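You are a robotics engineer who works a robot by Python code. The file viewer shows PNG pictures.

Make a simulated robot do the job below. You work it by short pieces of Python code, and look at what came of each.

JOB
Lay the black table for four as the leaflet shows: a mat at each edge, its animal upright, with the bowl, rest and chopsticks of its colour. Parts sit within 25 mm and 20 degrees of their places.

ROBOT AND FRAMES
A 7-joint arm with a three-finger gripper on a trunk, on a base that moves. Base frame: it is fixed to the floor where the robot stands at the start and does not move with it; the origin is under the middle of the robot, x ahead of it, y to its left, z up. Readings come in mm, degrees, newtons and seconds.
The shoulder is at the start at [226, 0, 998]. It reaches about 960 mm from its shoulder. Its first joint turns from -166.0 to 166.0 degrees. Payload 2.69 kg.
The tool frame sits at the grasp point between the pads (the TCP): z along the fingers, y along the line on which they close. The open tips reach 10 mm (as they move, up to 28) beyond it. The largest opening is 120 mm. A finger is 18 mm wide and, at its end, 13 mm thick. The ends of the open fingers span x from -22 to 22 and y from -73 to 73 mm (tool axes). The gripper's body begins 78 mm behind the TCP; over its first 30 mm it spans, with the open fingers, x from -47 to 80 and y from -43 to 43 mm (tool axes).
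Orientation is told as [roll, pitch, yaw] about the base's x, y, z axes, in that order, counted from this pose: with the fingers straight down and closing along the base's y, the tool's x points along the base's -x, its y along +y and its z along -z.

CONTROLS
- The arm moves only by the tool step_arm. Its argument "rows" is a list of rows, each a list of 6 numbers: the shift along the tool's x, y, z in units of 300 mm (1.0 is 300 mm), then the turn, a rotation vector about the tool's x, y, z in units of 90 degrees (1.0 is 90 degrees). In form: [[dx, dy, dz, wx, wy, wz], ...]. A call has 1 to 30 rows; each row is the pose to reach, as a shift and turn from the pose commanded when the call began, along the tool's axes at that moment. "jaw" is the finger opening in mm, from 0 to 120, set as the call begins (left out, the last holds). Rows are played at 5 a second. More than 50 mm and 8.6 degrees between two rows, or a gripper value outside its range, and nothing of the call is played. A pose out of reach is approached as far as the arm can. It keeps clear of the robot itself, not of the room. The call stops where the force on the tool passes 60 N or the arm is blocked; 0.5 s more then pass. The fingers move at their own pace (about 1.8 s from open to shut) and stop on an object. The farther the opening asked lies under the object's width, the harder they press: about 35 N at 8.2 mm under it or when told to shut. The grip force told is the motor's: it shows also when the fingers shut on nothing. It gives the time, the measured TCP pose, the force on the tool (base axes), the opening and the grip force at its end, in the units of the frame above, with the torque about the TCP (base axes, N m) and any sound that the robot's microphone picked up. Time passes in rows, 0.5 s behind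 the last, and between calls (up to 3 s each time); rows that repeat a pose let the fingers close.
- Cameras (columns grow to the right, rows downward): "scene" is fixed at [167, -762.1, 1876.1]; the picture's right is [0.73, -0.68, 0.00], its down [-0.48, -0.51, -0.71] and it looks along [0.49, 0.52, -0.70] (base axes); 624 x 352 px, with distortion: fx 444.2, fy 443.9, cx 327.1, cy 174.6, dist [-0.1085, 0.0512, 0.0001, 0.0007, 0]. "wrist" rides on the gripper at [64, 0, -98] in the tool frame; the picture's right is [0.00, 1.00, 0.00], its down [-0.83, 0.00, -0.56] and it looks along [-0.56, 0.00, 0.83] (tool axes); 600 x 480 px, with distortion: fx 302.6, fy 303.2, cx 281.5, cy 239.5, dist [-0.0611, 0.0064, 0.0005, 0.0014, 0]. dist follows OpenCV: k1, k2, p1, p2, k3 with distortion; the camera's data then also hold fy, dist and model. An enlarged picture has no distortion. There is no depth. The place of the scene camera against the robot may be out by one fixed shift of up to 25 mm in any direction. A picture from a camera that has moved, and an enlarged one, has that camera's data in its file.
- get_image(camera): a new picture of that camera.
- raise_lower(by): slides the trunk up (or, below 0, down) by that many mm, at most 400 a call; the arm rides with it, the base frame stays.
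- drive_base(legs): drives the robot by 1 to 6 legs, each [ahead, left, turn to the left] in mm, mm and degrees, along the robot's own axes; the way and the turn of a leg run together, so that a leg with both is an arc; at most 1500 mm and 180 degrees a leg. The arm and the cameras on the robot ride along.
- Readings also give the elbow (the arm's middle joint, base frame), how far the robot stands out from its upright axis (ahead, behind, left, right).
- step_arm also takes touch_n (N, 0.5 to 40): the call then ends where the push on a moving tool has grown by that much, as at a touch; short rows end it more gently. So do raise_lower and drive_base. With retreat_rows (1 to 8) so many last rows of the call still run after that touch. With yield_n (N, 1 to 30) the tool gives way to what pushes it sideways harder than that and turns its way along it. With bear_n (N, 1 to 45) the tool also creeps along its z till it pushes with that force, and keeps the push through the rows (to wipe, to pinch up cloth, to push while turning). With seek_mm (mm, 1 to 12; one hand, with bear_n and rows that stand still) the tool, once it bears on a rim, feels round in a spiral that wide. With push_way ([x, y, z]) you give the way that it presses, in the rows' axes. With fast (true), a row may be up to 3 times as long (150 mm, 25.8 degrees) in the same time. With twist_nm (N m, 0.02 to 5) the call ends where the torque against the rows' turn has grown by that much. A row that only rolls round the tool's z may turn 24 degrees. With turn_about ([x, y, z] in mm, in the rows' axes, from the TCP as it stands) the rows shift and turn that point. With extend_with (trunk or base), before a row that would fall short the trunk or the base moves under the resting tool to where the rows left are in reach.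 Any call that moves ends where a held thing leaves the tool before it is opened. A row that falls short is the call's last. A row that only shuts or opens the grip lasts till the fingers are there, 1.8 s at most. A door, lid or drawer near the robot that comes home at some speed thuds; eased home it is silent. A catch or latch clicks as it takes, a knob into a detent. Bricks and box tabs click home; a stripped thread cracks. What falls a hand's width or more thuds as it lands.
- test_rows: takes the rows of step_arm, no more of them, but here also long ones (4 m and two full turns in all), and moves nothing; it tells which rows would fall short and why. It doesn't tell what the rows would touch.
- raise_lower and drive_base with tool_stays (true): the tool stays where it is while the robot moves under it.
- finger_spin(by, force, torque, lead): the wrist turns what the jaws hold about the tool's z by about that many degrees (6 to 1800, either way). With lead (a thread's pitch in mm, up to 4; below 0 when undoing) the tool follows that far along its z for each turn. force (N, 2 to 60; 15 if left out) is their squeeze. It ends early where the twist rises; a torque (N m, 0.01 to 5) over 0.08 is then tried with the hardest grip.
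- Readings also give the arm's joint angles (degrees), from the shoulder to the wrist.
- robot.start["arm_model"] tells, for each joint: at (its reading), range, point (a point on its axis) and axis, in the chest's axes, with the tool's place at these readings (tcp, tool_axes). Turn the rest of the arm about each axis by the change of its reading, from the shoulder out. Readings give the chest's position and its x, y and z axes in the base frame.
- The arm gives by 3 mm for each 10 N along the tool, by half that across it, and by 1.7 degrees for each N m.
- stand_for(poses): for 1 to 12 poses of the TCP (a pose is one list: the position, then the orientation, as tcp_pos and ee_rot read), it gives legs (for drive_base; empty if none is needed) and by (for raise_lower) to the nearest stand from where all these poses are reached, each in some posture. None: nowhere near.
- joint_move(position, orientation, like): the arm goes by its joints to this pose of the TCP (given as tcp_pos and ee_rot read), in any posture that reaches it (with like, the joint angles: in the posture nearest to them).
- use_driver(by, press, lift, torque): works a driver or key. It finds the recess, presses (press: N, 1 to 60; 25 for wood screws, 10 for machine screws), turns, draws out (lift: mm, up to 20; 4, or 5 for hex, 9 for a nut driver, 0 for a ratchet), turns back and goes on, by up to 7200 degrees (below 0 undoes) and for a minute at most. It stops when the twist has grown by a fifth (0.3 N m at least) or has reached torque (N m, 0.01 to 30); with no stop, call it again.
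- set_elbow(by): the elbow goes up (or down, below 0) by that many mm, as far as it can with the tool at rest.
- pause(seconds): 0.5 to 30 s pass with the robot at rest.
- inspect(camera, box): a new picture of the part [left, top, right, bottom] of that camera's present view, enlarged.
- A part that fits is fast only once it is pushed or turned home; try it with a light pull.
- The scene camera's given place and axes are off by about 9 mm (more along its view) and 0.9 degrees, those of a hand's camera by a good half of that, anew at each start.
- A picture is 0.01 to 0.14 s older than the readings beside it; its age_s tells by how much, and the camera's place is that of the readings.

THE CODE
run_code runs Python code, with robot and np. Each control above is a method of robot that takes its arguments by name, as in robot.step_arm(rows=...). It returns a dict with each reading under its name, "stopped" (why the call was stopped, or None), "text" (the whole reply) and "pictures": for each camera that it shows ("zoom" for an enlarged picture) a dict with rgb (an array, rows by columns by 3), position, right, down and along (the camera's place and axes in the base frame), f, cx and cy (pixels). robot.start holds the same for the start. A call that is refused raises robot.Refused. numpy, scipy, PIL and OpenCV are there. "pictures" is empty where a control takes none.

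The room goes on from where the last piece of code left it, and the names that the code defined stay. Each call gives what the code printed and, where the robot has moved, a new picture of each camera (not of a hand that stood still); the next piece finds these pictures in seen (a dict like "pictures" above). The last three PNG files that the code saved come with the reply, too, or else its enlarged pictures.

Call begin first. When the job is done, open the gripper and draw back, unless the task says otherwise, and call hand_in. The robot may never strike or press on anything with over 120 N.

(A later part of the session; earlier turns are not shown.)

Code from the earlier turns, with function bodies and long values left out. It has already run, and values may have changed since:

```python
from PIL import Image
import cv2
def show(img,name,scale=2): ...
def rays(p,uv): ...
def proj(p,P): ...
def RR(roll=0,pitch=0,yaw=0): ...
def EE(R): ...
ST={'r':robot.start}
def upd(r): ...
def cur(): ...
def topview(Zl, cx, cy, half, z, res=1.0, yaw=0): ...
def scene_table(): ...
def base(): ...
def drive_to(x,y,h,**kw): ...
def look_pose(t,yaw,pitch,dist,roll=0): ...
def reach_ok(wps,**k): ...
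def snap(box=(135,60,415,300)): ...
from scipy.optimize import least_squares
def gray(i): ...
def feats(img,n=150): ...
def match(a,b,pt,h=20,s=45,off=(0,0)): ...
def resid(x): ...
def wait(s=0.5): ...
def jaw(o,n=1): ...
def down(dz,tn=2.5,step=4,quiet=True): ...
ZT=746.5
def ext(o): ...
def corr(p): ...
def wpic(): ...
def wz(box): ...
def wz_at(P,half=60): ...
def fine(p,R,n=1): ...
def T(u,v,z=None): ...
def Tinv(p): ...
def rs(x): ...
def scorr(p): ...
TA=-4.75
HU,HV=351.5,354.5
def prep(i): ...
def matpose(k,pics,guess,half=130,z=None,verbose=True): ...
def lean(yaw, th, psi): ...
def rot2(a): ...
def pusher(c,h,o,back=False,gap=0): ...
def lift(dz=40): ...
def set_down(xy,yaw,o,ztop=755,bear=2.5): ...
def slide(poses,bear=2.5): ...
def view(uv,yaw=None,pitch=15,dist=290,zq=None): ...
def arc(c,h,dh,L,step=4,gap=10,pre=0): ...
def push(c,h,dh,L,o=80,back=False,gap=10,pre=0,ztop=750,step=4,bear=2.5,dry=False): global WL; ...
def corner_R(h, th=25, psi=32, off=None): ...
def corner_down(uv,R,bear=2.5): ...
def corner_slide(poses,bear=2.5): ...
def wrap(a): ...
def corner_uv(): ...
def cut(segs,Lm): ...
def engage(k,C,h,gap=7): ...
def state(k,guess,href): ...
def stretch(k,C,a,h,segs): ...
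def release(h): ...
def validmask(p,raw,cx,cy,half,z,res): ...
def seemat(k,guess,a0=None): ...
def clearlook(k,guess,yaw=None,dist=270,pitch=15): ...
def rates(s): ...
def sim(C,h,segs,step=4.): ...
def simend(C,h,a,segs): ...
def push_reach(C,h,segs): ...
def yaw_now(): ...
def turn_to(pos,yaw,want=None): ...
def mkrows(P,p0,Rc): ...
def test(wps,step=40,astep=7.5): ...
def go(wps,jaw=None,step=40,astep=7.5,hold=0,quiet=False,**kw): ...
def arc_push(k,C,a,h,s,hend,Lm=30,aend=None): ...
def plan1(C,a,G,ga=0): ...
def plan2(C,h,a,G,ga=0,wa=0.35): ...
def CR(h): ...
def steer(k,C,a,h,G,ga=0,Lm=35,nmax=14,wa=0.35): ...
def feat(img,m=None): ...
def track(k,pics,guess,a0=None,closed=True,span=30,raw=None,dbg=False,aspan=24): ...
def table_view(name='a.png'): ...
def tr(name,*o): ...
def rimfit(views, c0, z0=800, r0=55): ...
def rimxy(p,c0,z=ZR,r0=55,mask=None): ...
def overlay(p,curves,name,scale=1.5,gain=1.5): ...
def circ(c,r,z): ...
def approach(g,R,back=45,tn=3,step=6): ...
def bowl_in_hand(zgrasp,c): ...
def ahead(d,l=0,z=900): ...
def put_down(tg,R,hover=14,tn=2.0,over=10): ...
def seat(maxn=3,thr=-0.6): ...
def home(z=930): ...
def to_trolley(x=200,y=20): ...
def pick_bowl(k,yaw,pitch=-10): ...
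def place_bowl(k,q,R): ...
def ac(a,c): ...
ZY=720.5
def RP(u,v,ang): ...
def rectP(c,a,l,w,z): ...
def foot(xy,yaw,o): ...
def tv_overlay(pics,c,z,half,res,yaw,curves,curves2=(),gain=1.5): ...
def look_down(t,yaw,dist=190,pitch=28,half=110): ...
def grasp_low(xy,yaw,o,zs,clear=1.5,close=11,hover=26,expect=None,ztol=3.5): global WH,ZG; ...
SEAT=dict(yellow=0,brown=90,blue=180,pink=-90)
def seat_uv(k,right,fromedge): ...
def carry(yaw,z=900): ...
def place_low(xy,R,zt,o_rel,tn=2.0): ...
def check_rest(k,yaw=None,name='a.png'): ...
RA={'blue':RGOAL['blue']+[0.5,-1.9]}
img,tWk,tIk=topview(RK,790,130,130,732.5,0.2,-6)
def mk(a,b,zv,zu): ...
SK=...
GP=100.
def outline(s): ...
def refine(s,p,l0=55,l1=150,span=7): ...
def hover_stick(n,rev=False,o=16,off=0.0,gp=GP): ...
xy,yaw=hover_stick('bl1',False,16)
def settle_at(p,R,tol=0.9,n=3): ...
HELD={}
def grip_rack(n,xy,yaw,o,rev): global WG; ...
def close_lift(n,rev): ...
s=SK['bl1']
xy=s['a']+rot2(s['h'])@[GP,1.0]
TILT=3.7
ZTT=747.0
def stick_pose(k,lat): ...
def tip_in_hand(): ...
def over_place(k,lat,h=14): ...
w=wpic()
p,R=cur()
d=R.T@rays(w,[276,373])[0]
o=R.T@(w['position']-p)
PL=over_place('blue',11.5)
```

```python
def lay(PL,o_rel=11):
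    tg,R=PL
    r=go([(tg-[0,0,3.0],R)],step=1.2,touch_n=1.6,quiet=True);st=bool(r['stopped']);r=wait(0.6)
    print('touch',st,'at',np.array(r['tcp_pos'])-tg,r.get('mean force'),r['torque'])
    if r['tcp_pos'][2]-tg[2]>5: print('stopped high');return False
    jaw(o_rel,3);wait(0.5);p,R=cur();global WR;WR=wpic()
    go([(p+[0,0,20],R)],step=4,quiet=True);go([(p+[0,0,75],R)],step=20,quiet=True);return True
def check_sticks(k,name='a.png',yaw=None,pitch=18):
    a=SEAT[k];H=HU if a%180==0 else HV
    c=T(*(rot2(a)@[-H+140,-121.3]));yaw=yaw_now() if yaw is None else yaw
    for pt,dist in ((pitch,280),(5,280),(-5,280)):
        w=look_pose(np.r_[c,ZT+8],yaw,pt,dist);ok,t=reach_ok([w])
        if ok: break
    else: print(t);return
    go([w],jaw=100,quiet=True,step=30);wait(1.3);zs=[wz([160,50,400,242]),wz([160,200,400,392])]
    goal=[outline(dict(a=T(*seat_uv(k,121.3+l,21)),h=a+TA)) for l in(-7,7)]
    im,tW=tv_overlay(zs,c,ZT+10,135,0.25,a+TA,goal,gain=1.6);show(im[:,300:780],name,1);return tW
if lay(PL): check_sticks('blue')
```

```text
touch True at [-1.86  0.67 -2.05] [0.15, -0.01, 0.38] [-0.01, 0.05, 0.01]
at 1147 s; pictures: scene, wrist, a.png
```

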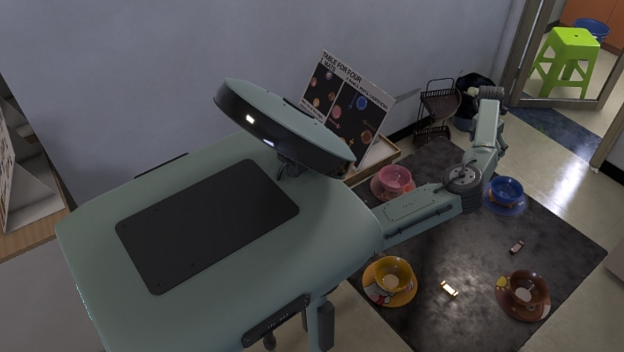

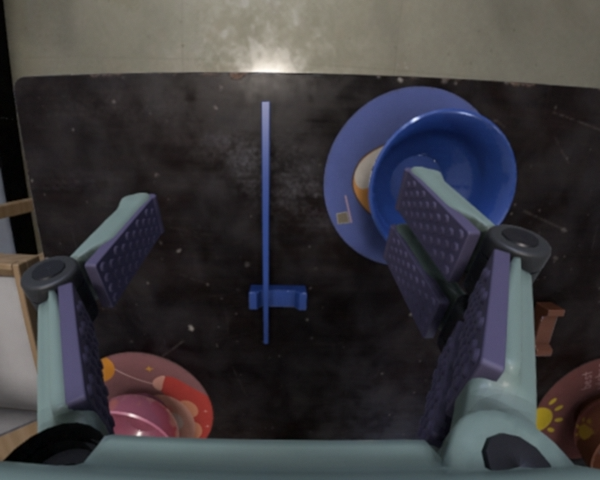

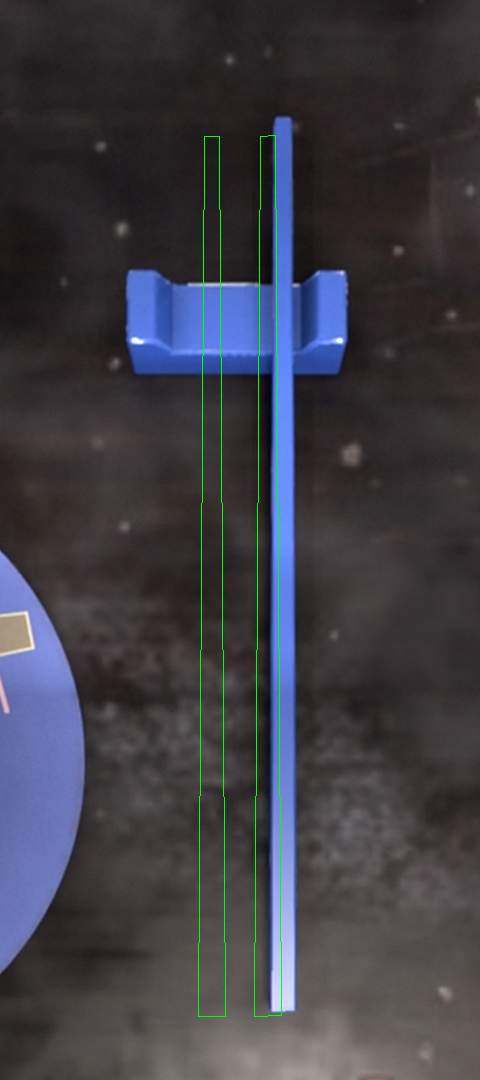

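```python
def grip_tray(n,xy,yaw,o,rev):
    s=SK[n];R=RR(0,0,yaw);zt=ZY+ext(o)
    jaw(o,2);go([(np.r_[xy,zt+18],R)],step=10,quiet=True);e=settle_at(np.r_[xy,zt+18],R)
    r=go([(np.r_[xy,zt-4],R)],step=1.5,touch_n=2.2,quiet=True);st=r['stopped'];r=wait(0.6)
    dz=r['tcp_pos'][2]-zt;print('hover err',e,'at',np.array(r['tcp_pos'])-np.r_[xy,zt],bool(st),r.get('mean force'))
    global WG;WG=wz([200,110,360,290])
    if dz>3.5 or not st: show((WG['rgb']*1.7).clip(0,255),'a.png',1);lift(20);return False
    s['zu']=r['tcp_pos'][2]-ext(o)-0.3
    return close_lift(n,rev)
go([(T(100,0,930),RR(0,0,175))],quiet=True)
turn_to(ahead(580,0,930),120,want=110);to_trolley()
turn_to([880,190,900],83,want=140)
xy,yaw=hover_stick('bl2',False,18)
show(Image.open('a.png').convert('RGB'),'b.png',1)
ok=grip_tray('bl2',xy,yaw,18,False)
```

```text
turned -55 j [67.7, 108.6, -71.8, 126.0, -64.4, 93.2, 118.1]
base [192.4, 23.6, -4.9] None
turned -36 j [25.7, 112.7, -90.3, 100.3, -67.6, 86.0, 166.0]
bl2 shift 1.93 turn -0.12 res 0.03 n 29
hover err [-1.99  0.17  0.56] at [-0.29 -1.33 -0.34] True [0.28, -0.04, 0.19]
grip 6.0 33.7 {'n': 'bl2', 'rev': False, 'gp': 99.94436945892934, 'dz': np.float64(28.639999999999873)}
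lifted 6.0 34.6
at 1175 s; pictures: scene, wrist, b.png, a.png
```

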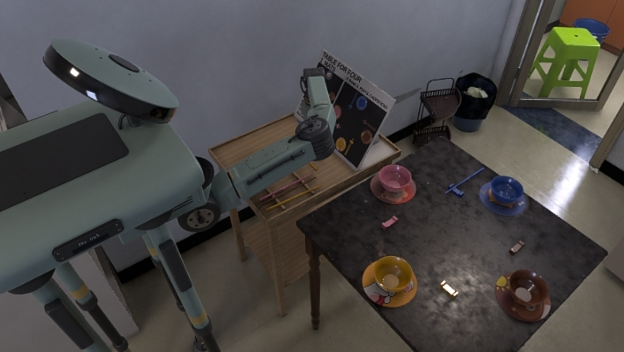

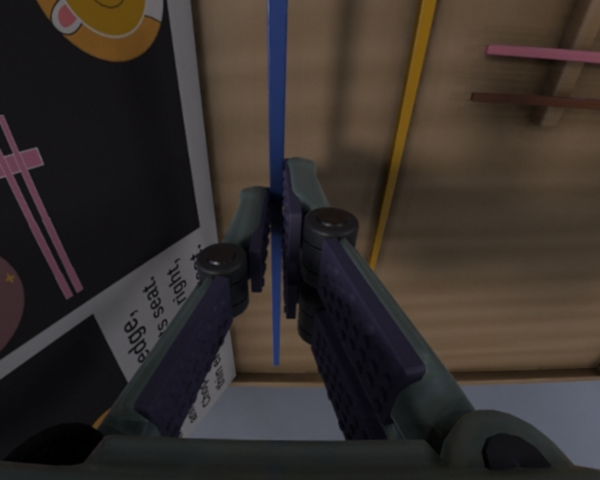

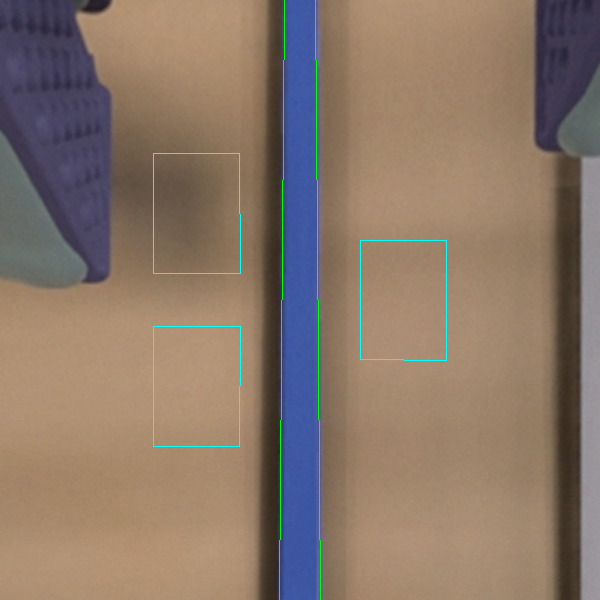

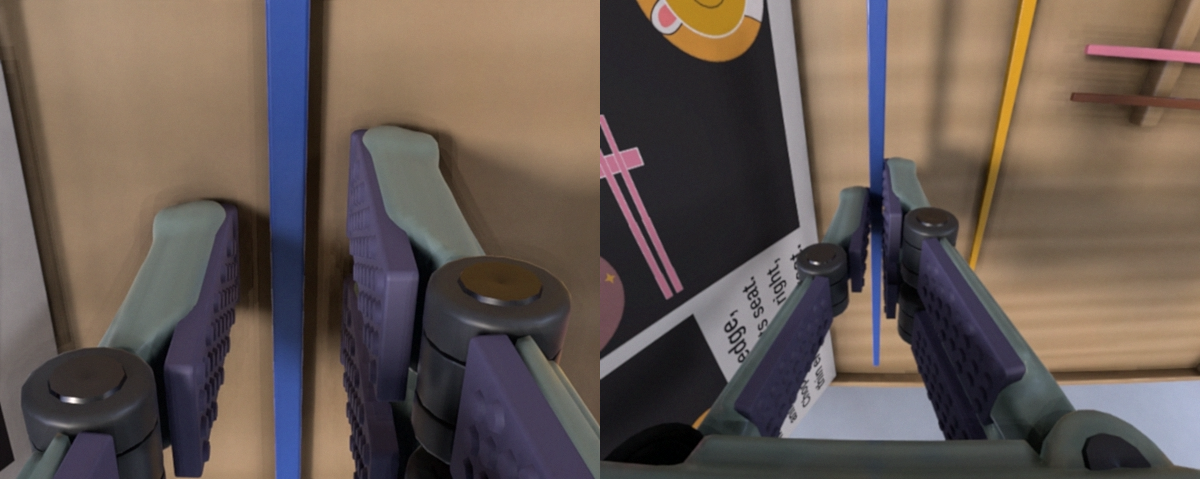

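```python
carry(175);drive_to(*T(-686,60),TA);wait(1)
PL=over_place('blue',-11.0)
```

```text
turned 92 j [65.3, 100.9, -73.6, 125.8, -71.2, 96.8, 63.2]
base [345.1, -319.3, -5.0] None
hover err [ 0.48 -0.27 -0.14] [ 0.2  -0.1   0.05]
at 1194 s; pictures: scene, wrist, a.png
```

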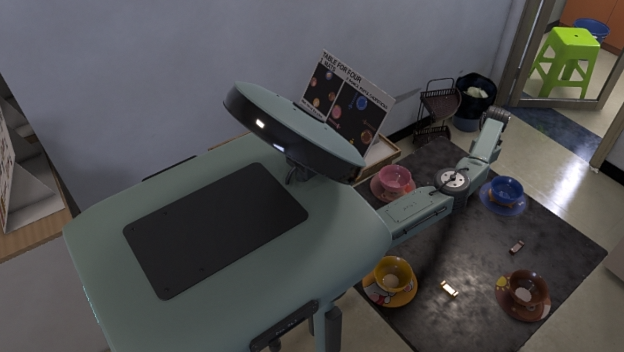

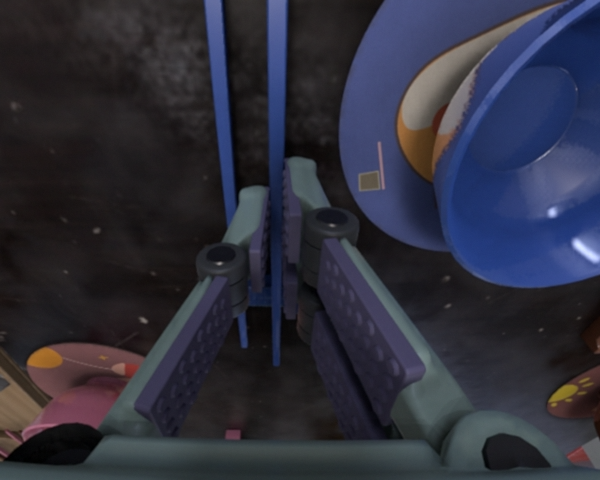

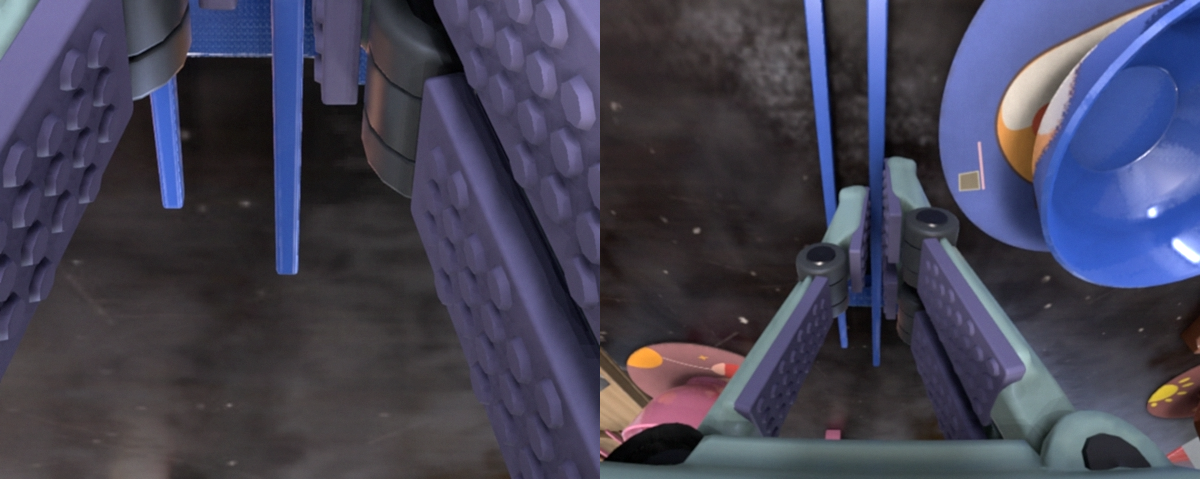

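```python
if lay(PL,10.5): check_sticks('blue')
```

```text
touch True at [-1.52  2.23 -0.44] [-0.09, 0.21, 0.47] [0.03, 0.01, 0.03]
at 1204 s; pictures: scene, wrist, a.png
```

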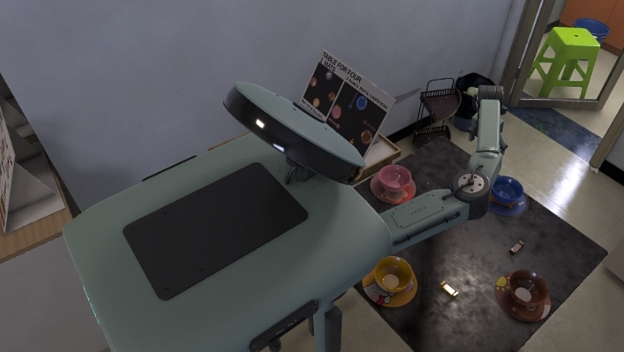

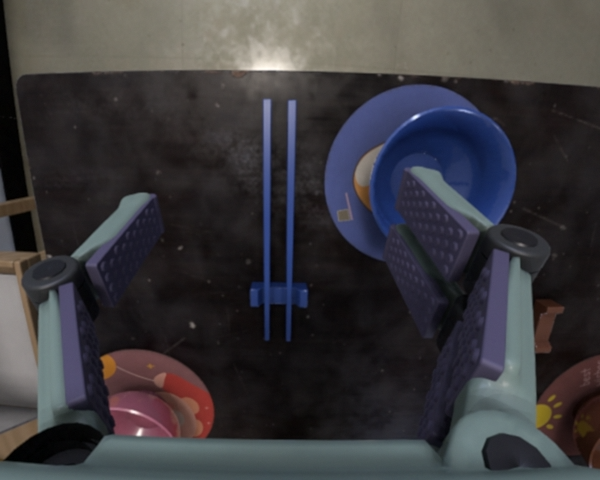

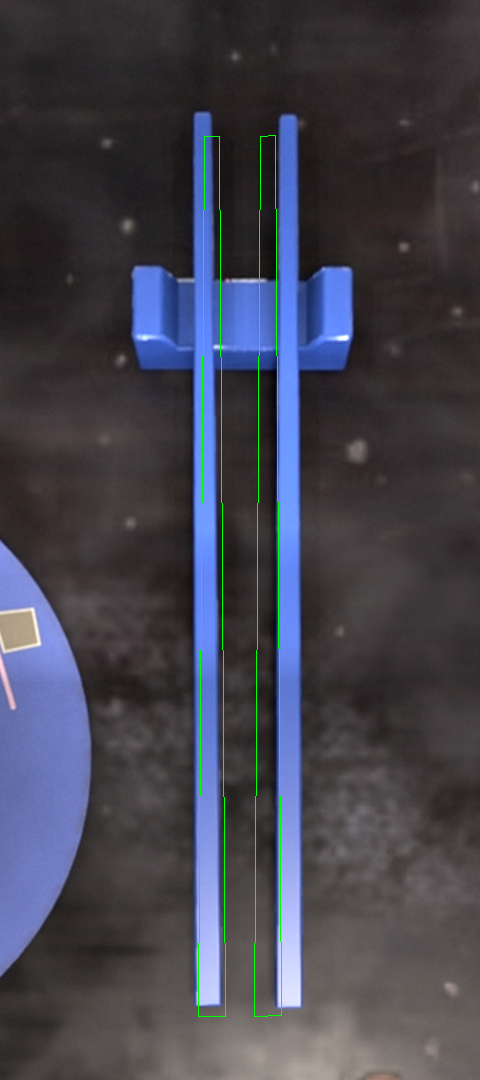

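```python
def rel_offset(n,rev):
    s=SK[n];wait(0.6);p,R=cur();z=wz([216,40,336,170]);gp=(p[:2]-s['a'])@(rot2(s['h'])@[1,0])
    l0,l1=(gp+24,gp+60) if rev else (gp-62,gp-22)
    dw,da,res,m=refine(s,z,l0,l1,span=6)
    lm=(l0+l1)/2;dw=dw+np.radians(da)*(lm-GP)
    hand=(p[:2]-s['a'])@(rot2(s['h'])@[0,1]);return hand-dw,res
def grip_rack(n,xy,yaw,o,rev,off=0.0):
    s=SK[n];R=RR(0,0,yaw);zt=s['zu']-2.2+ext(5);left=np.r_[rot2(s['h'])@[0,1],0]
    jaw(o,2);go([(np.r_[xy,zt+13],R)],step=10,quiet=True);e=settle_at(np.r_[xy,zt+12],R,n=2)
    for i in range(3):
        d,res=rel_offset(n,rev);print('  hand left of stick by %.2f (res %.2f)'%(d,res))
        if abs(d-off)<0.6 or res>0.4 or abs(d-off)>5: break
        p,Rc_=cur();upd(robot.step_arm(rows=mkrows([(p+left*(off-d),Rc_)],p,Rc_)))
    p,Rc_=cur()
    r=go([(np.r_[p[:2],zt],Rc_)],step=2,touch_n=2.0,quiet=True);st=r['stopped'];r=wait(0.6)
    print('at',np.array(r['tcp_pos'])-np.r_[xy,zt],bool(st),r.get('mean force'))
    global WG;WG=wz([200,110,360,290])
    if st and r['tcp_pos'][2]-zt>2.5: show((WG['rgb']*1.7).clip(0,255),'a.png',1);lift(20);return False
    return close_lift(n,rev)
def back_to_trolley(yaw=-5,want=-110):
    p,R=cur();go([(np.r_[T(*np.clip(Tinv(p),-150,120)),930],RR(0,0,yaw_now()))],quiet=True)
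    turn_to(ahead(580,0,930),yaw,want=want);to_trolley()
back_to_trolley()
xy,yaw=hover_stick('br1',False,14,2.3)
show(Image.open('a.png').convert('RGB'),'b.png',1)
ok=grip_rack('br1',xy,yaw,14,False,2.3)
```

```text
turned 180 j [66.3, 102.7, -68.9, 126.8, -67.3, 98.4, -115.5]
base [201.1, 14.9, -4.2] None
br1 shift -0.02 turn 0.59 res 0.10 n 29
  hand left of stick by 2.81 (res 0.26)
at [-0.81  1.93 -0.7 ] False [0.0, -0.1, -0.33]
grip 5.7 33.7 {'n': 'br1', 'rev': False, 'gp': 98.96540480385153, 'dz': np.float64(23.0)}
lifted 5.7 33.7
at 1232 s; pictures: scene, wrist, b.png, a.png
```

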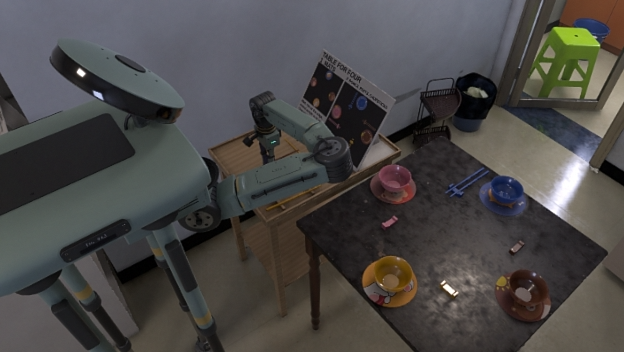

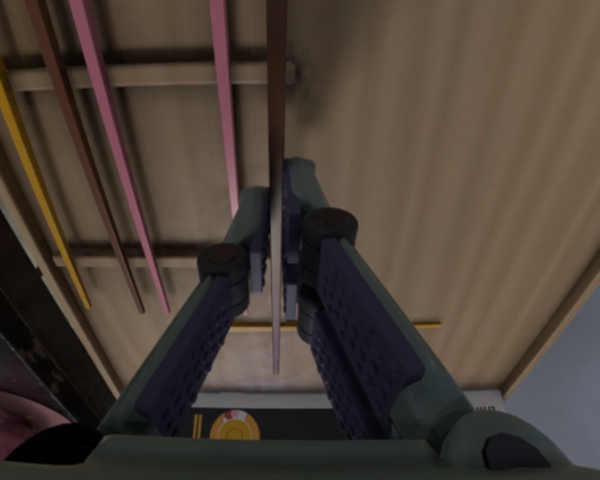

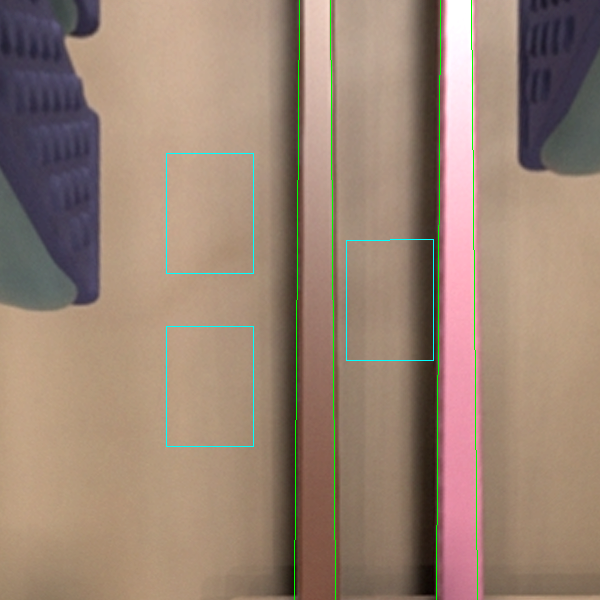

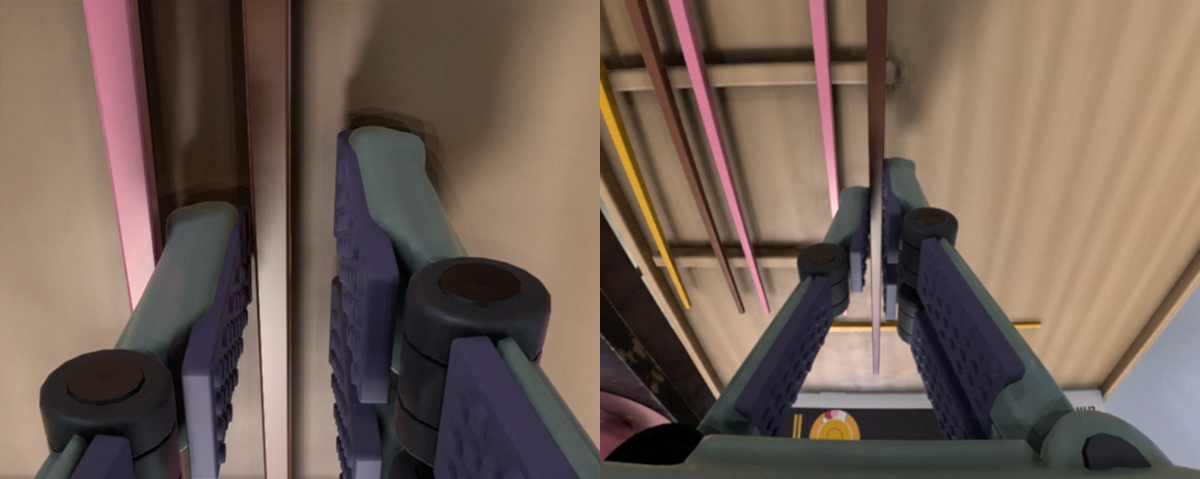

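```python
def lay(PL,o_rel=11):
    tg,R=PL
    r=go([(tg-[0,0,4.5],R)],step=1.2,touch_n=1.6,quiet=True);st=bool(r['stopped']);r=wait(0.6)
    print('touch',st,'at',np.array(r['tcp_pos'])-tg,r.get('mean force'),r['torque'])
    if r['tcp_pos'][2]-tg[2]>4.5: print('stopped high');return False
    jaw(o_rel,3);wait(0.5);p,R=cur();global WR;WR=wpic()
    go([(p+[0,0,20],R)],step=4,quiet=True);go([(p+[0,0,75],R)],step=20,quiet=True);return True
def deliver(k,lat,stand,want,o_rel=11):
    a=SEAT[k]+TA+(180 if HELD['rev'] else 0)
    p,R=cur();go([([p[0],p[1],900],R)],step=22,quiet=True)
    if p[0]>880: go([([850,p[1],900],R)],step=25,quiet=True)
    if not turn_to(ahead(590,0,900),a,want=want): return False
    if stand is not None: drive_to(*T(*stand),TA);wait(1)
    if not 3<ST['r']['opening']<8: print('lost?');return False
    PL=over_place(k,lat)
    if PL is None: return False
    show(Image.open('a.png').convert('RGB'),'b.png',1)
    if not lay(PL,o_rel): return False
    check_sticks(k);return True
deliver('brown',11.3,(-700,-120),150)
```

```text
turned -268 j [68.7, 111.5, -78.1, 127.1, -66.0, 85.7, 150.5]
base [303.9, -504.1, -4.8] None
hover err [ 2.06 -2.82 -2.25] [-0.1  -0.3  -0.45]
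touch True at [-0.84  0.58 -0.95] [0.21, -0.11, 0.5] [0.01, -0.02, -0.03]
at 1269 s; pictures: scene, wrist, b.png, a.png
```

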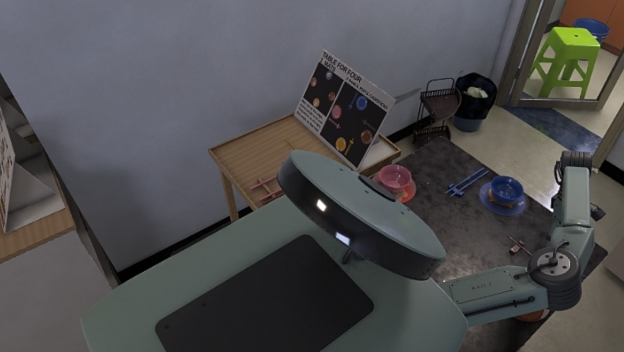

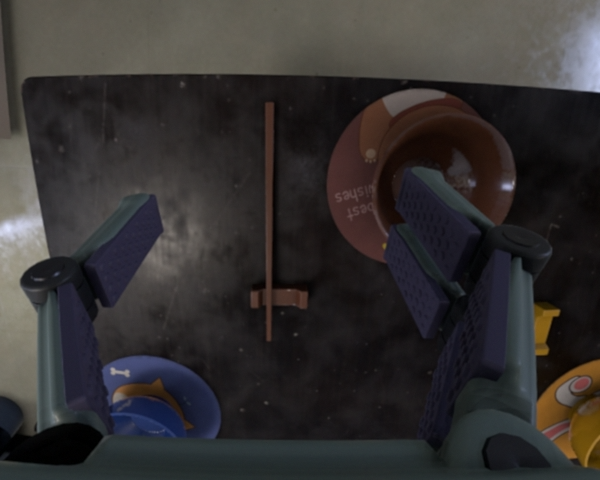

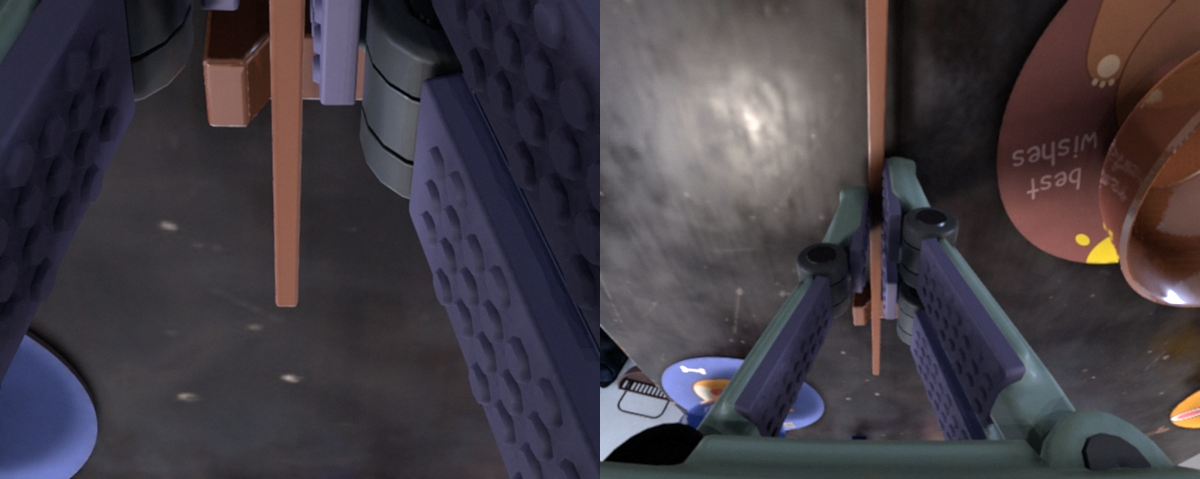

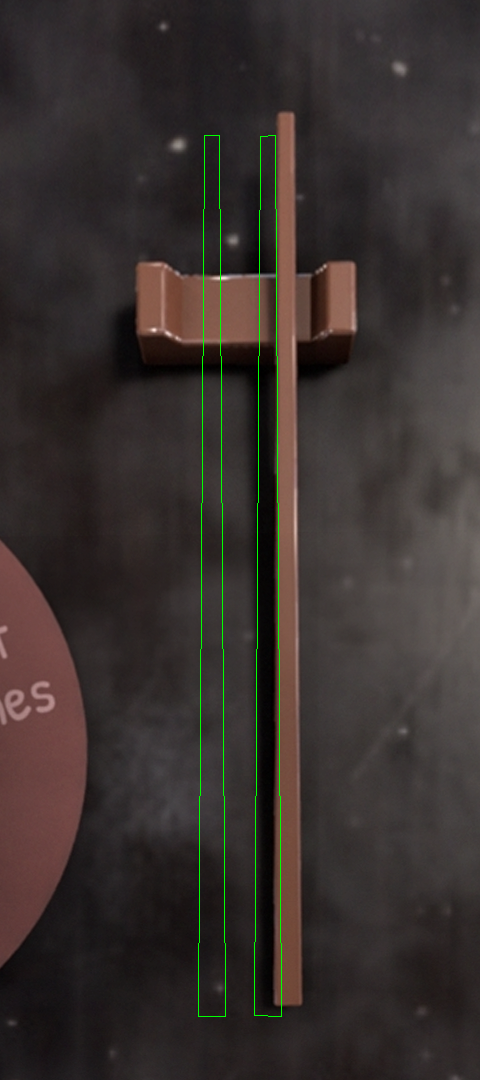

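```python
back_to_trolley()
xy,yaw=hover_stick('pk2',False,14,2.3)
show(Image.open('a.png').convert('RGB'),'c.png',1)
ok=grip_rack('pk2',xy,yaw,14,False,2.3)
if ok: print(deliver('pink',11.3,None,-30))
```

```text
turned 269 j [66.9, 103.9, -69.2, 126.7, -66.3, 97.5, -116.2]
base [195.8, 18.4, -4.8] None
pk2 shift -0.05 turn -0.06 res 0.04 n 29
  hand left of stick by 1.39 (res 0.02)
  hand left of stick by 1.67 (res 0.02)
  hand left of stick by 2.04 (res 0.02)
at [-0.35 -0.28  1.1 ] False [-0.14, 0.11, -0.27]
grip 5.9 33.8 {'n': 'pk2', 'rev': False, 'gp': 99.78795687760415, 'dz': np.float64(24.799999999999955)}
lifted 5.9 34.2
turned -88 j [67.8, 108.3, -76.2, 126.8, -67.1, 89.4, -28.7]
hover err [ 0.31  0.63 -0.7 ] [ 0.3  -0.3   0.05]
touch True at [-1.89  1.13 -0.7 ] [-0.1, 0.37, 0.45] [-0.05, 0.0, -0.01]
True
at 1327 s; pictures: scene, wrist, c.png, b.png, a.png
```

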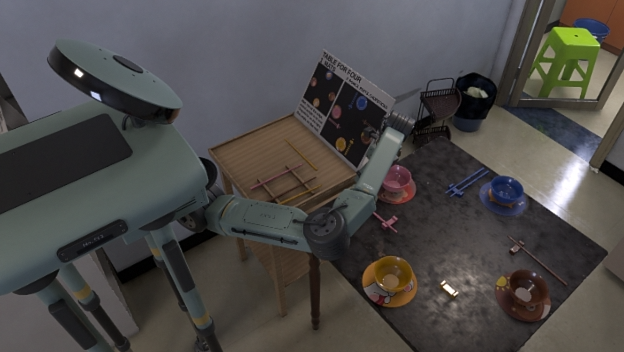

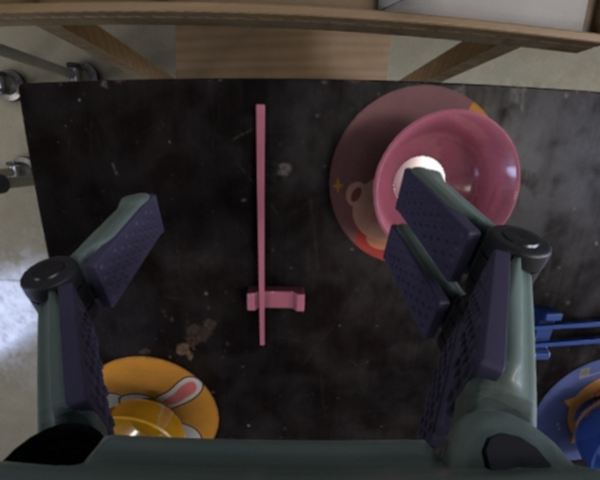

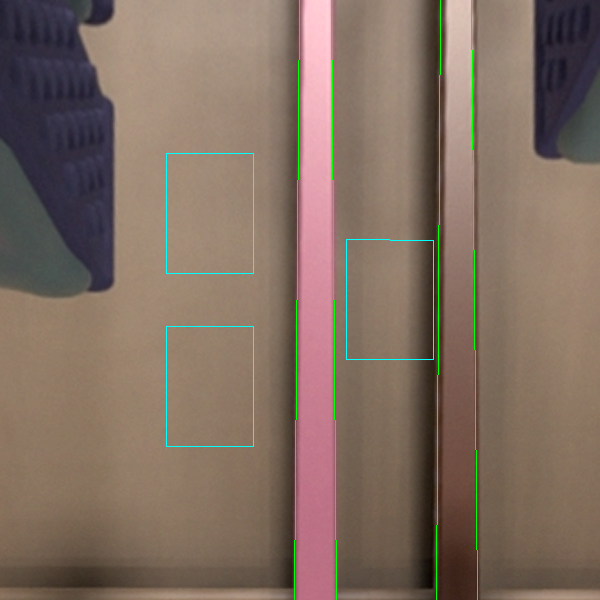

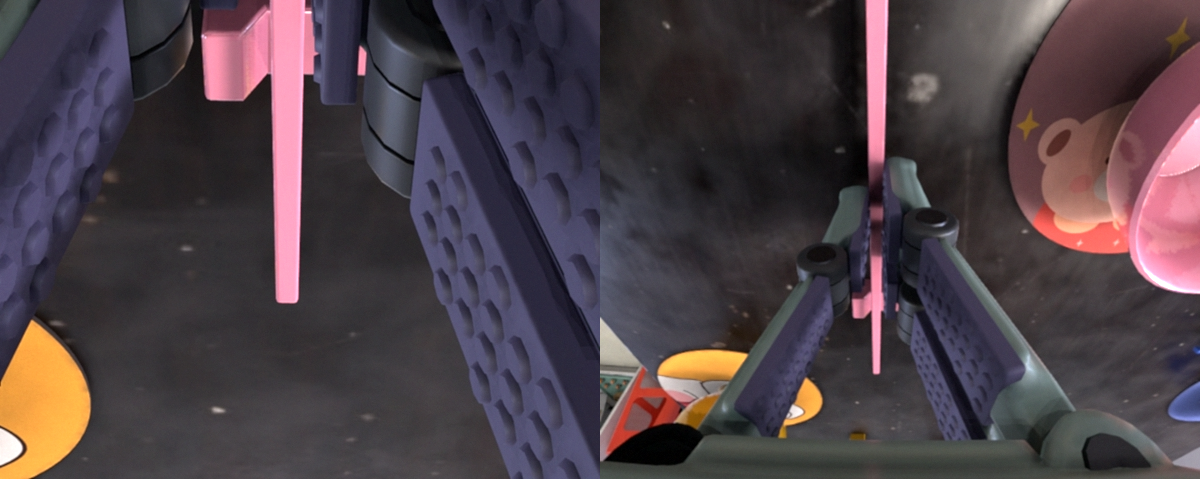

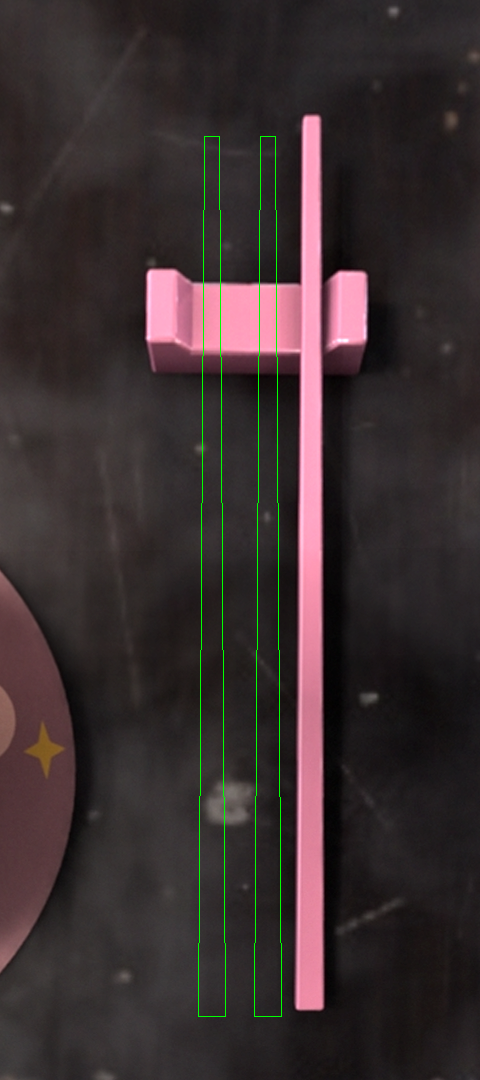

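```python
go([([860,-120,920],RR(0,0,-60)),([790,120,900],RR(0,0,-7))],quiet=True)
xy,yaw=hover_stick('pk1',False,18,0)
show(Image.open('a.png').convert('RGB'),'c.png',1)
ok=grip_rack('pk1',xy,yaw,18,False,0)
if ok: print(deliver('pink',-9.5,None,-30,10.5))
```

```text
pk1 shift 0.41 turn 0.12 res 0.04 n 29
  hand left of stick by 0.28 (res 0.03)
at [-0.97  0.34 -0.3 ] False [0.3, 0.23, -0.3]
grip 5.4 33.3 {'n': 'pk1', 'rev': False, 'gp': 99.00049746419771, 'dz': np.float64(23.399999999999977)}
lifted 5.4 33.9
turned -88 j [67.8, 109.6, -76.8, 126.3, -66.5, 88.4, -29.3]
hover err [ 1.43 -0.74  0.25] [ 0.2  -0.2   0.05]
touch True at [-1.27  1.36 -1.85] [0.23, 0.32, 0.13] [-0.04, -0.02, 0.02]
True
at 1371 s; pictures: scene, wrist, c.png, b.png, a.png
```

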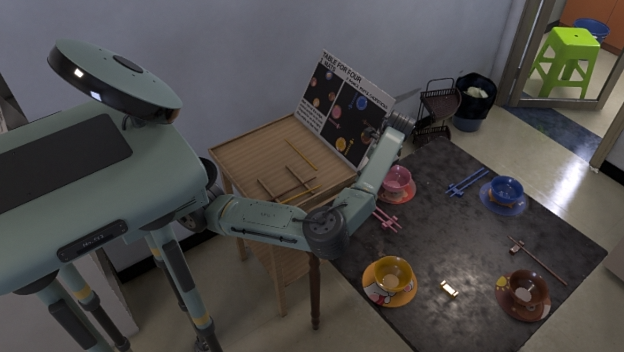

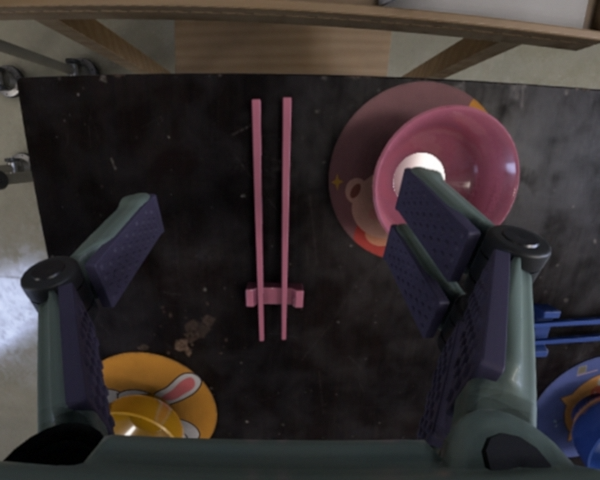

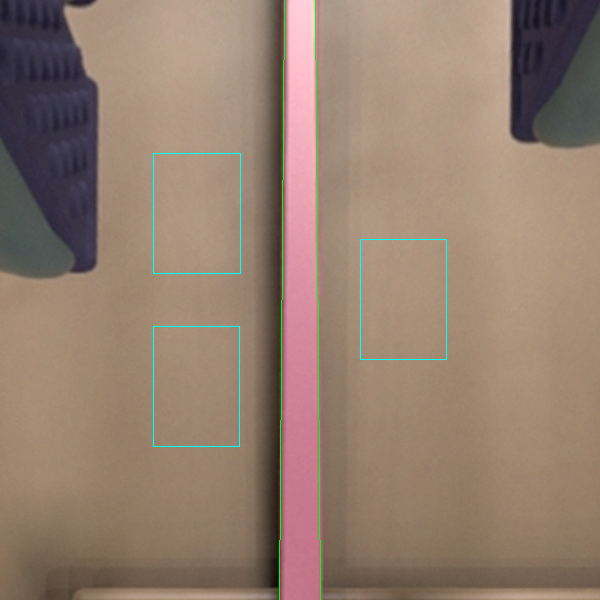

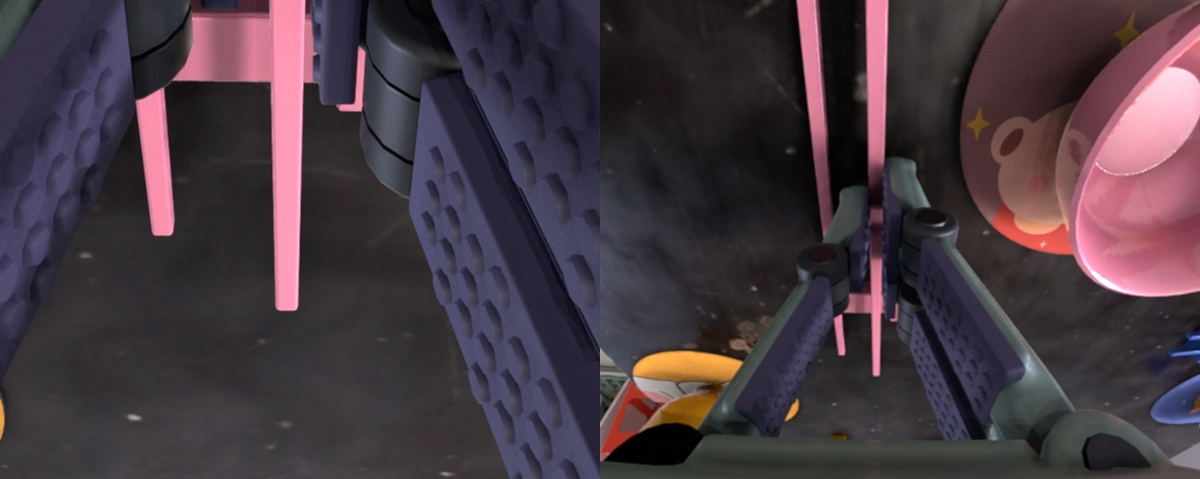

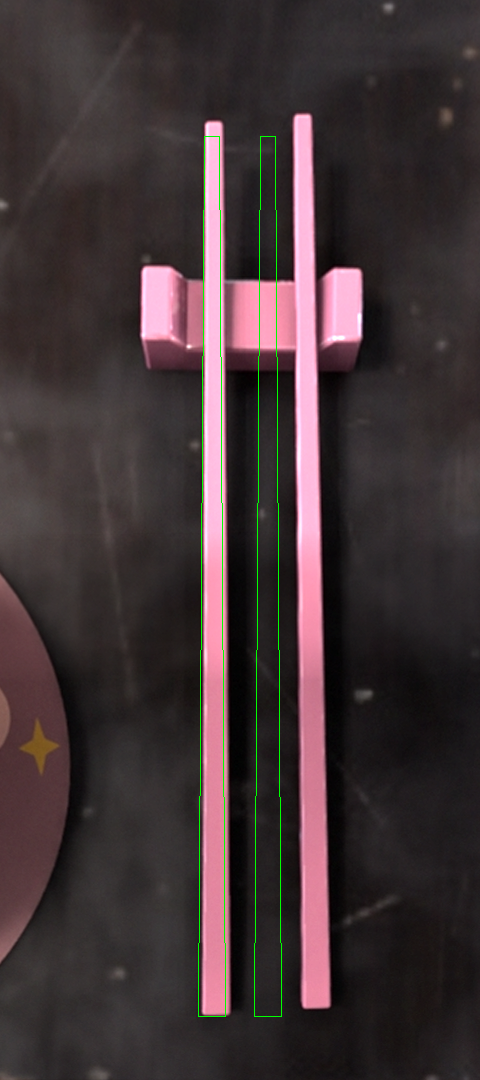

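```python
def tidy(k,centre,o0=48,o1=21.5,want=None):
    a=SEAT[k];xy=T(*seat_uv(k,121.3+centre,21+97));yaw=a+TA+180
    p,_=cur();jaw(o0)
    if not turn_to(np.r_[xy,900],yaw,want=want): return False
    R=RR(0,0,yaw);zt=ZTT+3.5+28
    go([(np.r_[xy,zt+20],R)],step=15,quiet=True);settle_at(np.r_[xy,zt+20],R)
    r=go([(np.r_[xy,zt],R)],step=2.5,touch_n=2.0,quiet=True)
    if r['stopped']: print('touched',r['tcp_pos']);lift(30);return False
    e=settle_at(np.r_[xy,zt],R,tol=0.8,n=2);print('err',e)
    jaw(o1,4);wait(0.5);print(ST['r']['opening'],ST['r']['finger_force'])
    jaw(o1+14,3);p,R=cur();go([(p+[0,0,20],R)],step=5,quiet=True);go([(p+[0,0,80],R)],step=20,quiet=True);return True
if tidy('pink',1.0,want=150):
    turn_to(cur()[0]+[0,0,30],-95,want=-30);check_sticks('pink')
```

```text
turned -180 j [63.8, 110.3, -90.3, 93.4, -69.7, 88.9, 119.7]
err [-0.74  1.   -0.5 ]
22.0 0.1
turned 180 j [63.7, 98.9, -81.1, 95.2, -80.5, 97.9, -57.1]
at 1402 s; pictures: scene, wrist, a.png
```

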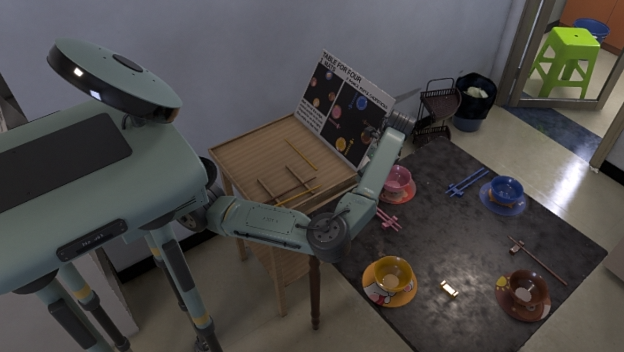

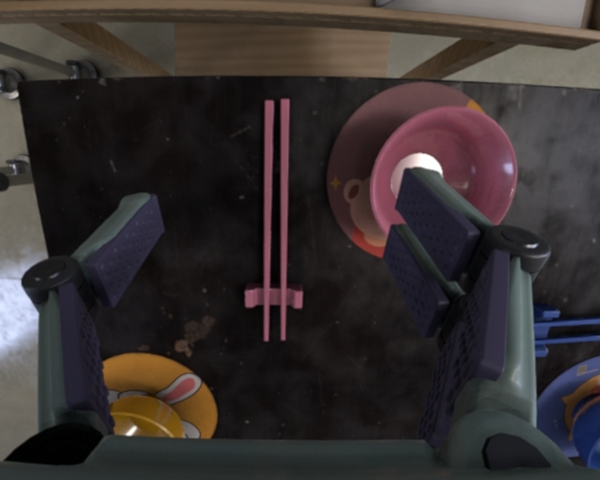

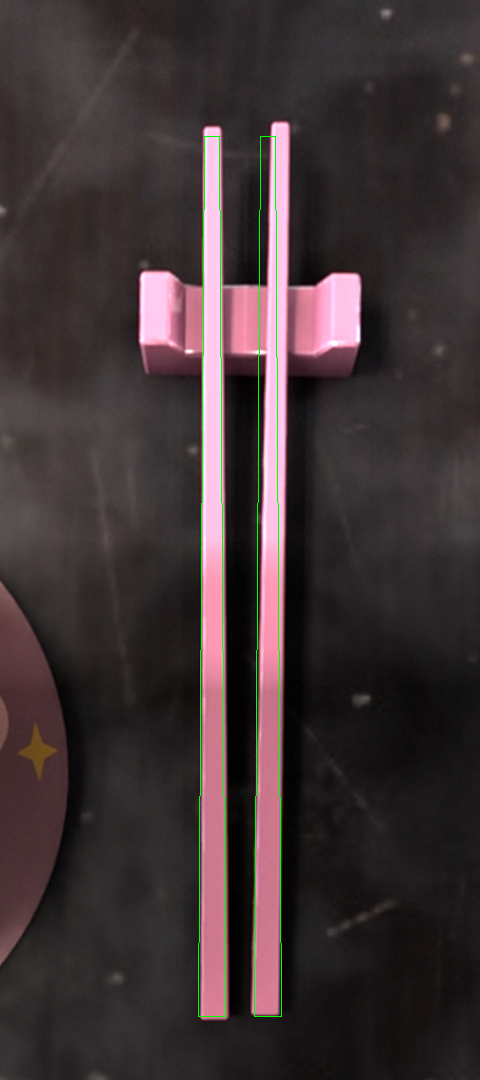

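```python
go([([860,-120,920],RR(0,0,-60)),([780,60,900],RR(0,0,-7))],quiet=True)
xy,yaw=hover_stick('br2',False,18,0)
show(Image.open('a.png').convert('RGB'),'c.png',1)
ok=grip_rack('br2',xy,yaw,18,False,0)
if ok: print(deliver('brown',-11.3,(-700,-120),150,10.5))
```

```text
br2 shift -0.67 turn -0.27 res 0.03 n 29
  hand left of stick by -0.10 (res 0.03)
at [ 0.11  1.5  -1.8 ] False [-0.3, -0.03, 0.5]
grip 5.5 34.0 {'n': 'br2', 'rev': False, 'gp': 100.03437818332743, 'dz': np.float64(22.100000000000023)}
lifted 5.5 33.5
turned -268 j [68.5, 111.2, -78.2, 126.8, -66.0, 86.3, 150.1]
base [309.8, -489.0, -4.0] None
hover err [-0.51 -0.51 -1.22] [ 0.2  -0.1  -0.15]
touch True at [ 1.19  1.39 -0.82] [0.3, -0.04, 0.5] [0.02, 0.02, 0.0]
True
at 1455 s; pictures: scene, wrist, c.png, b.png, a.png
```

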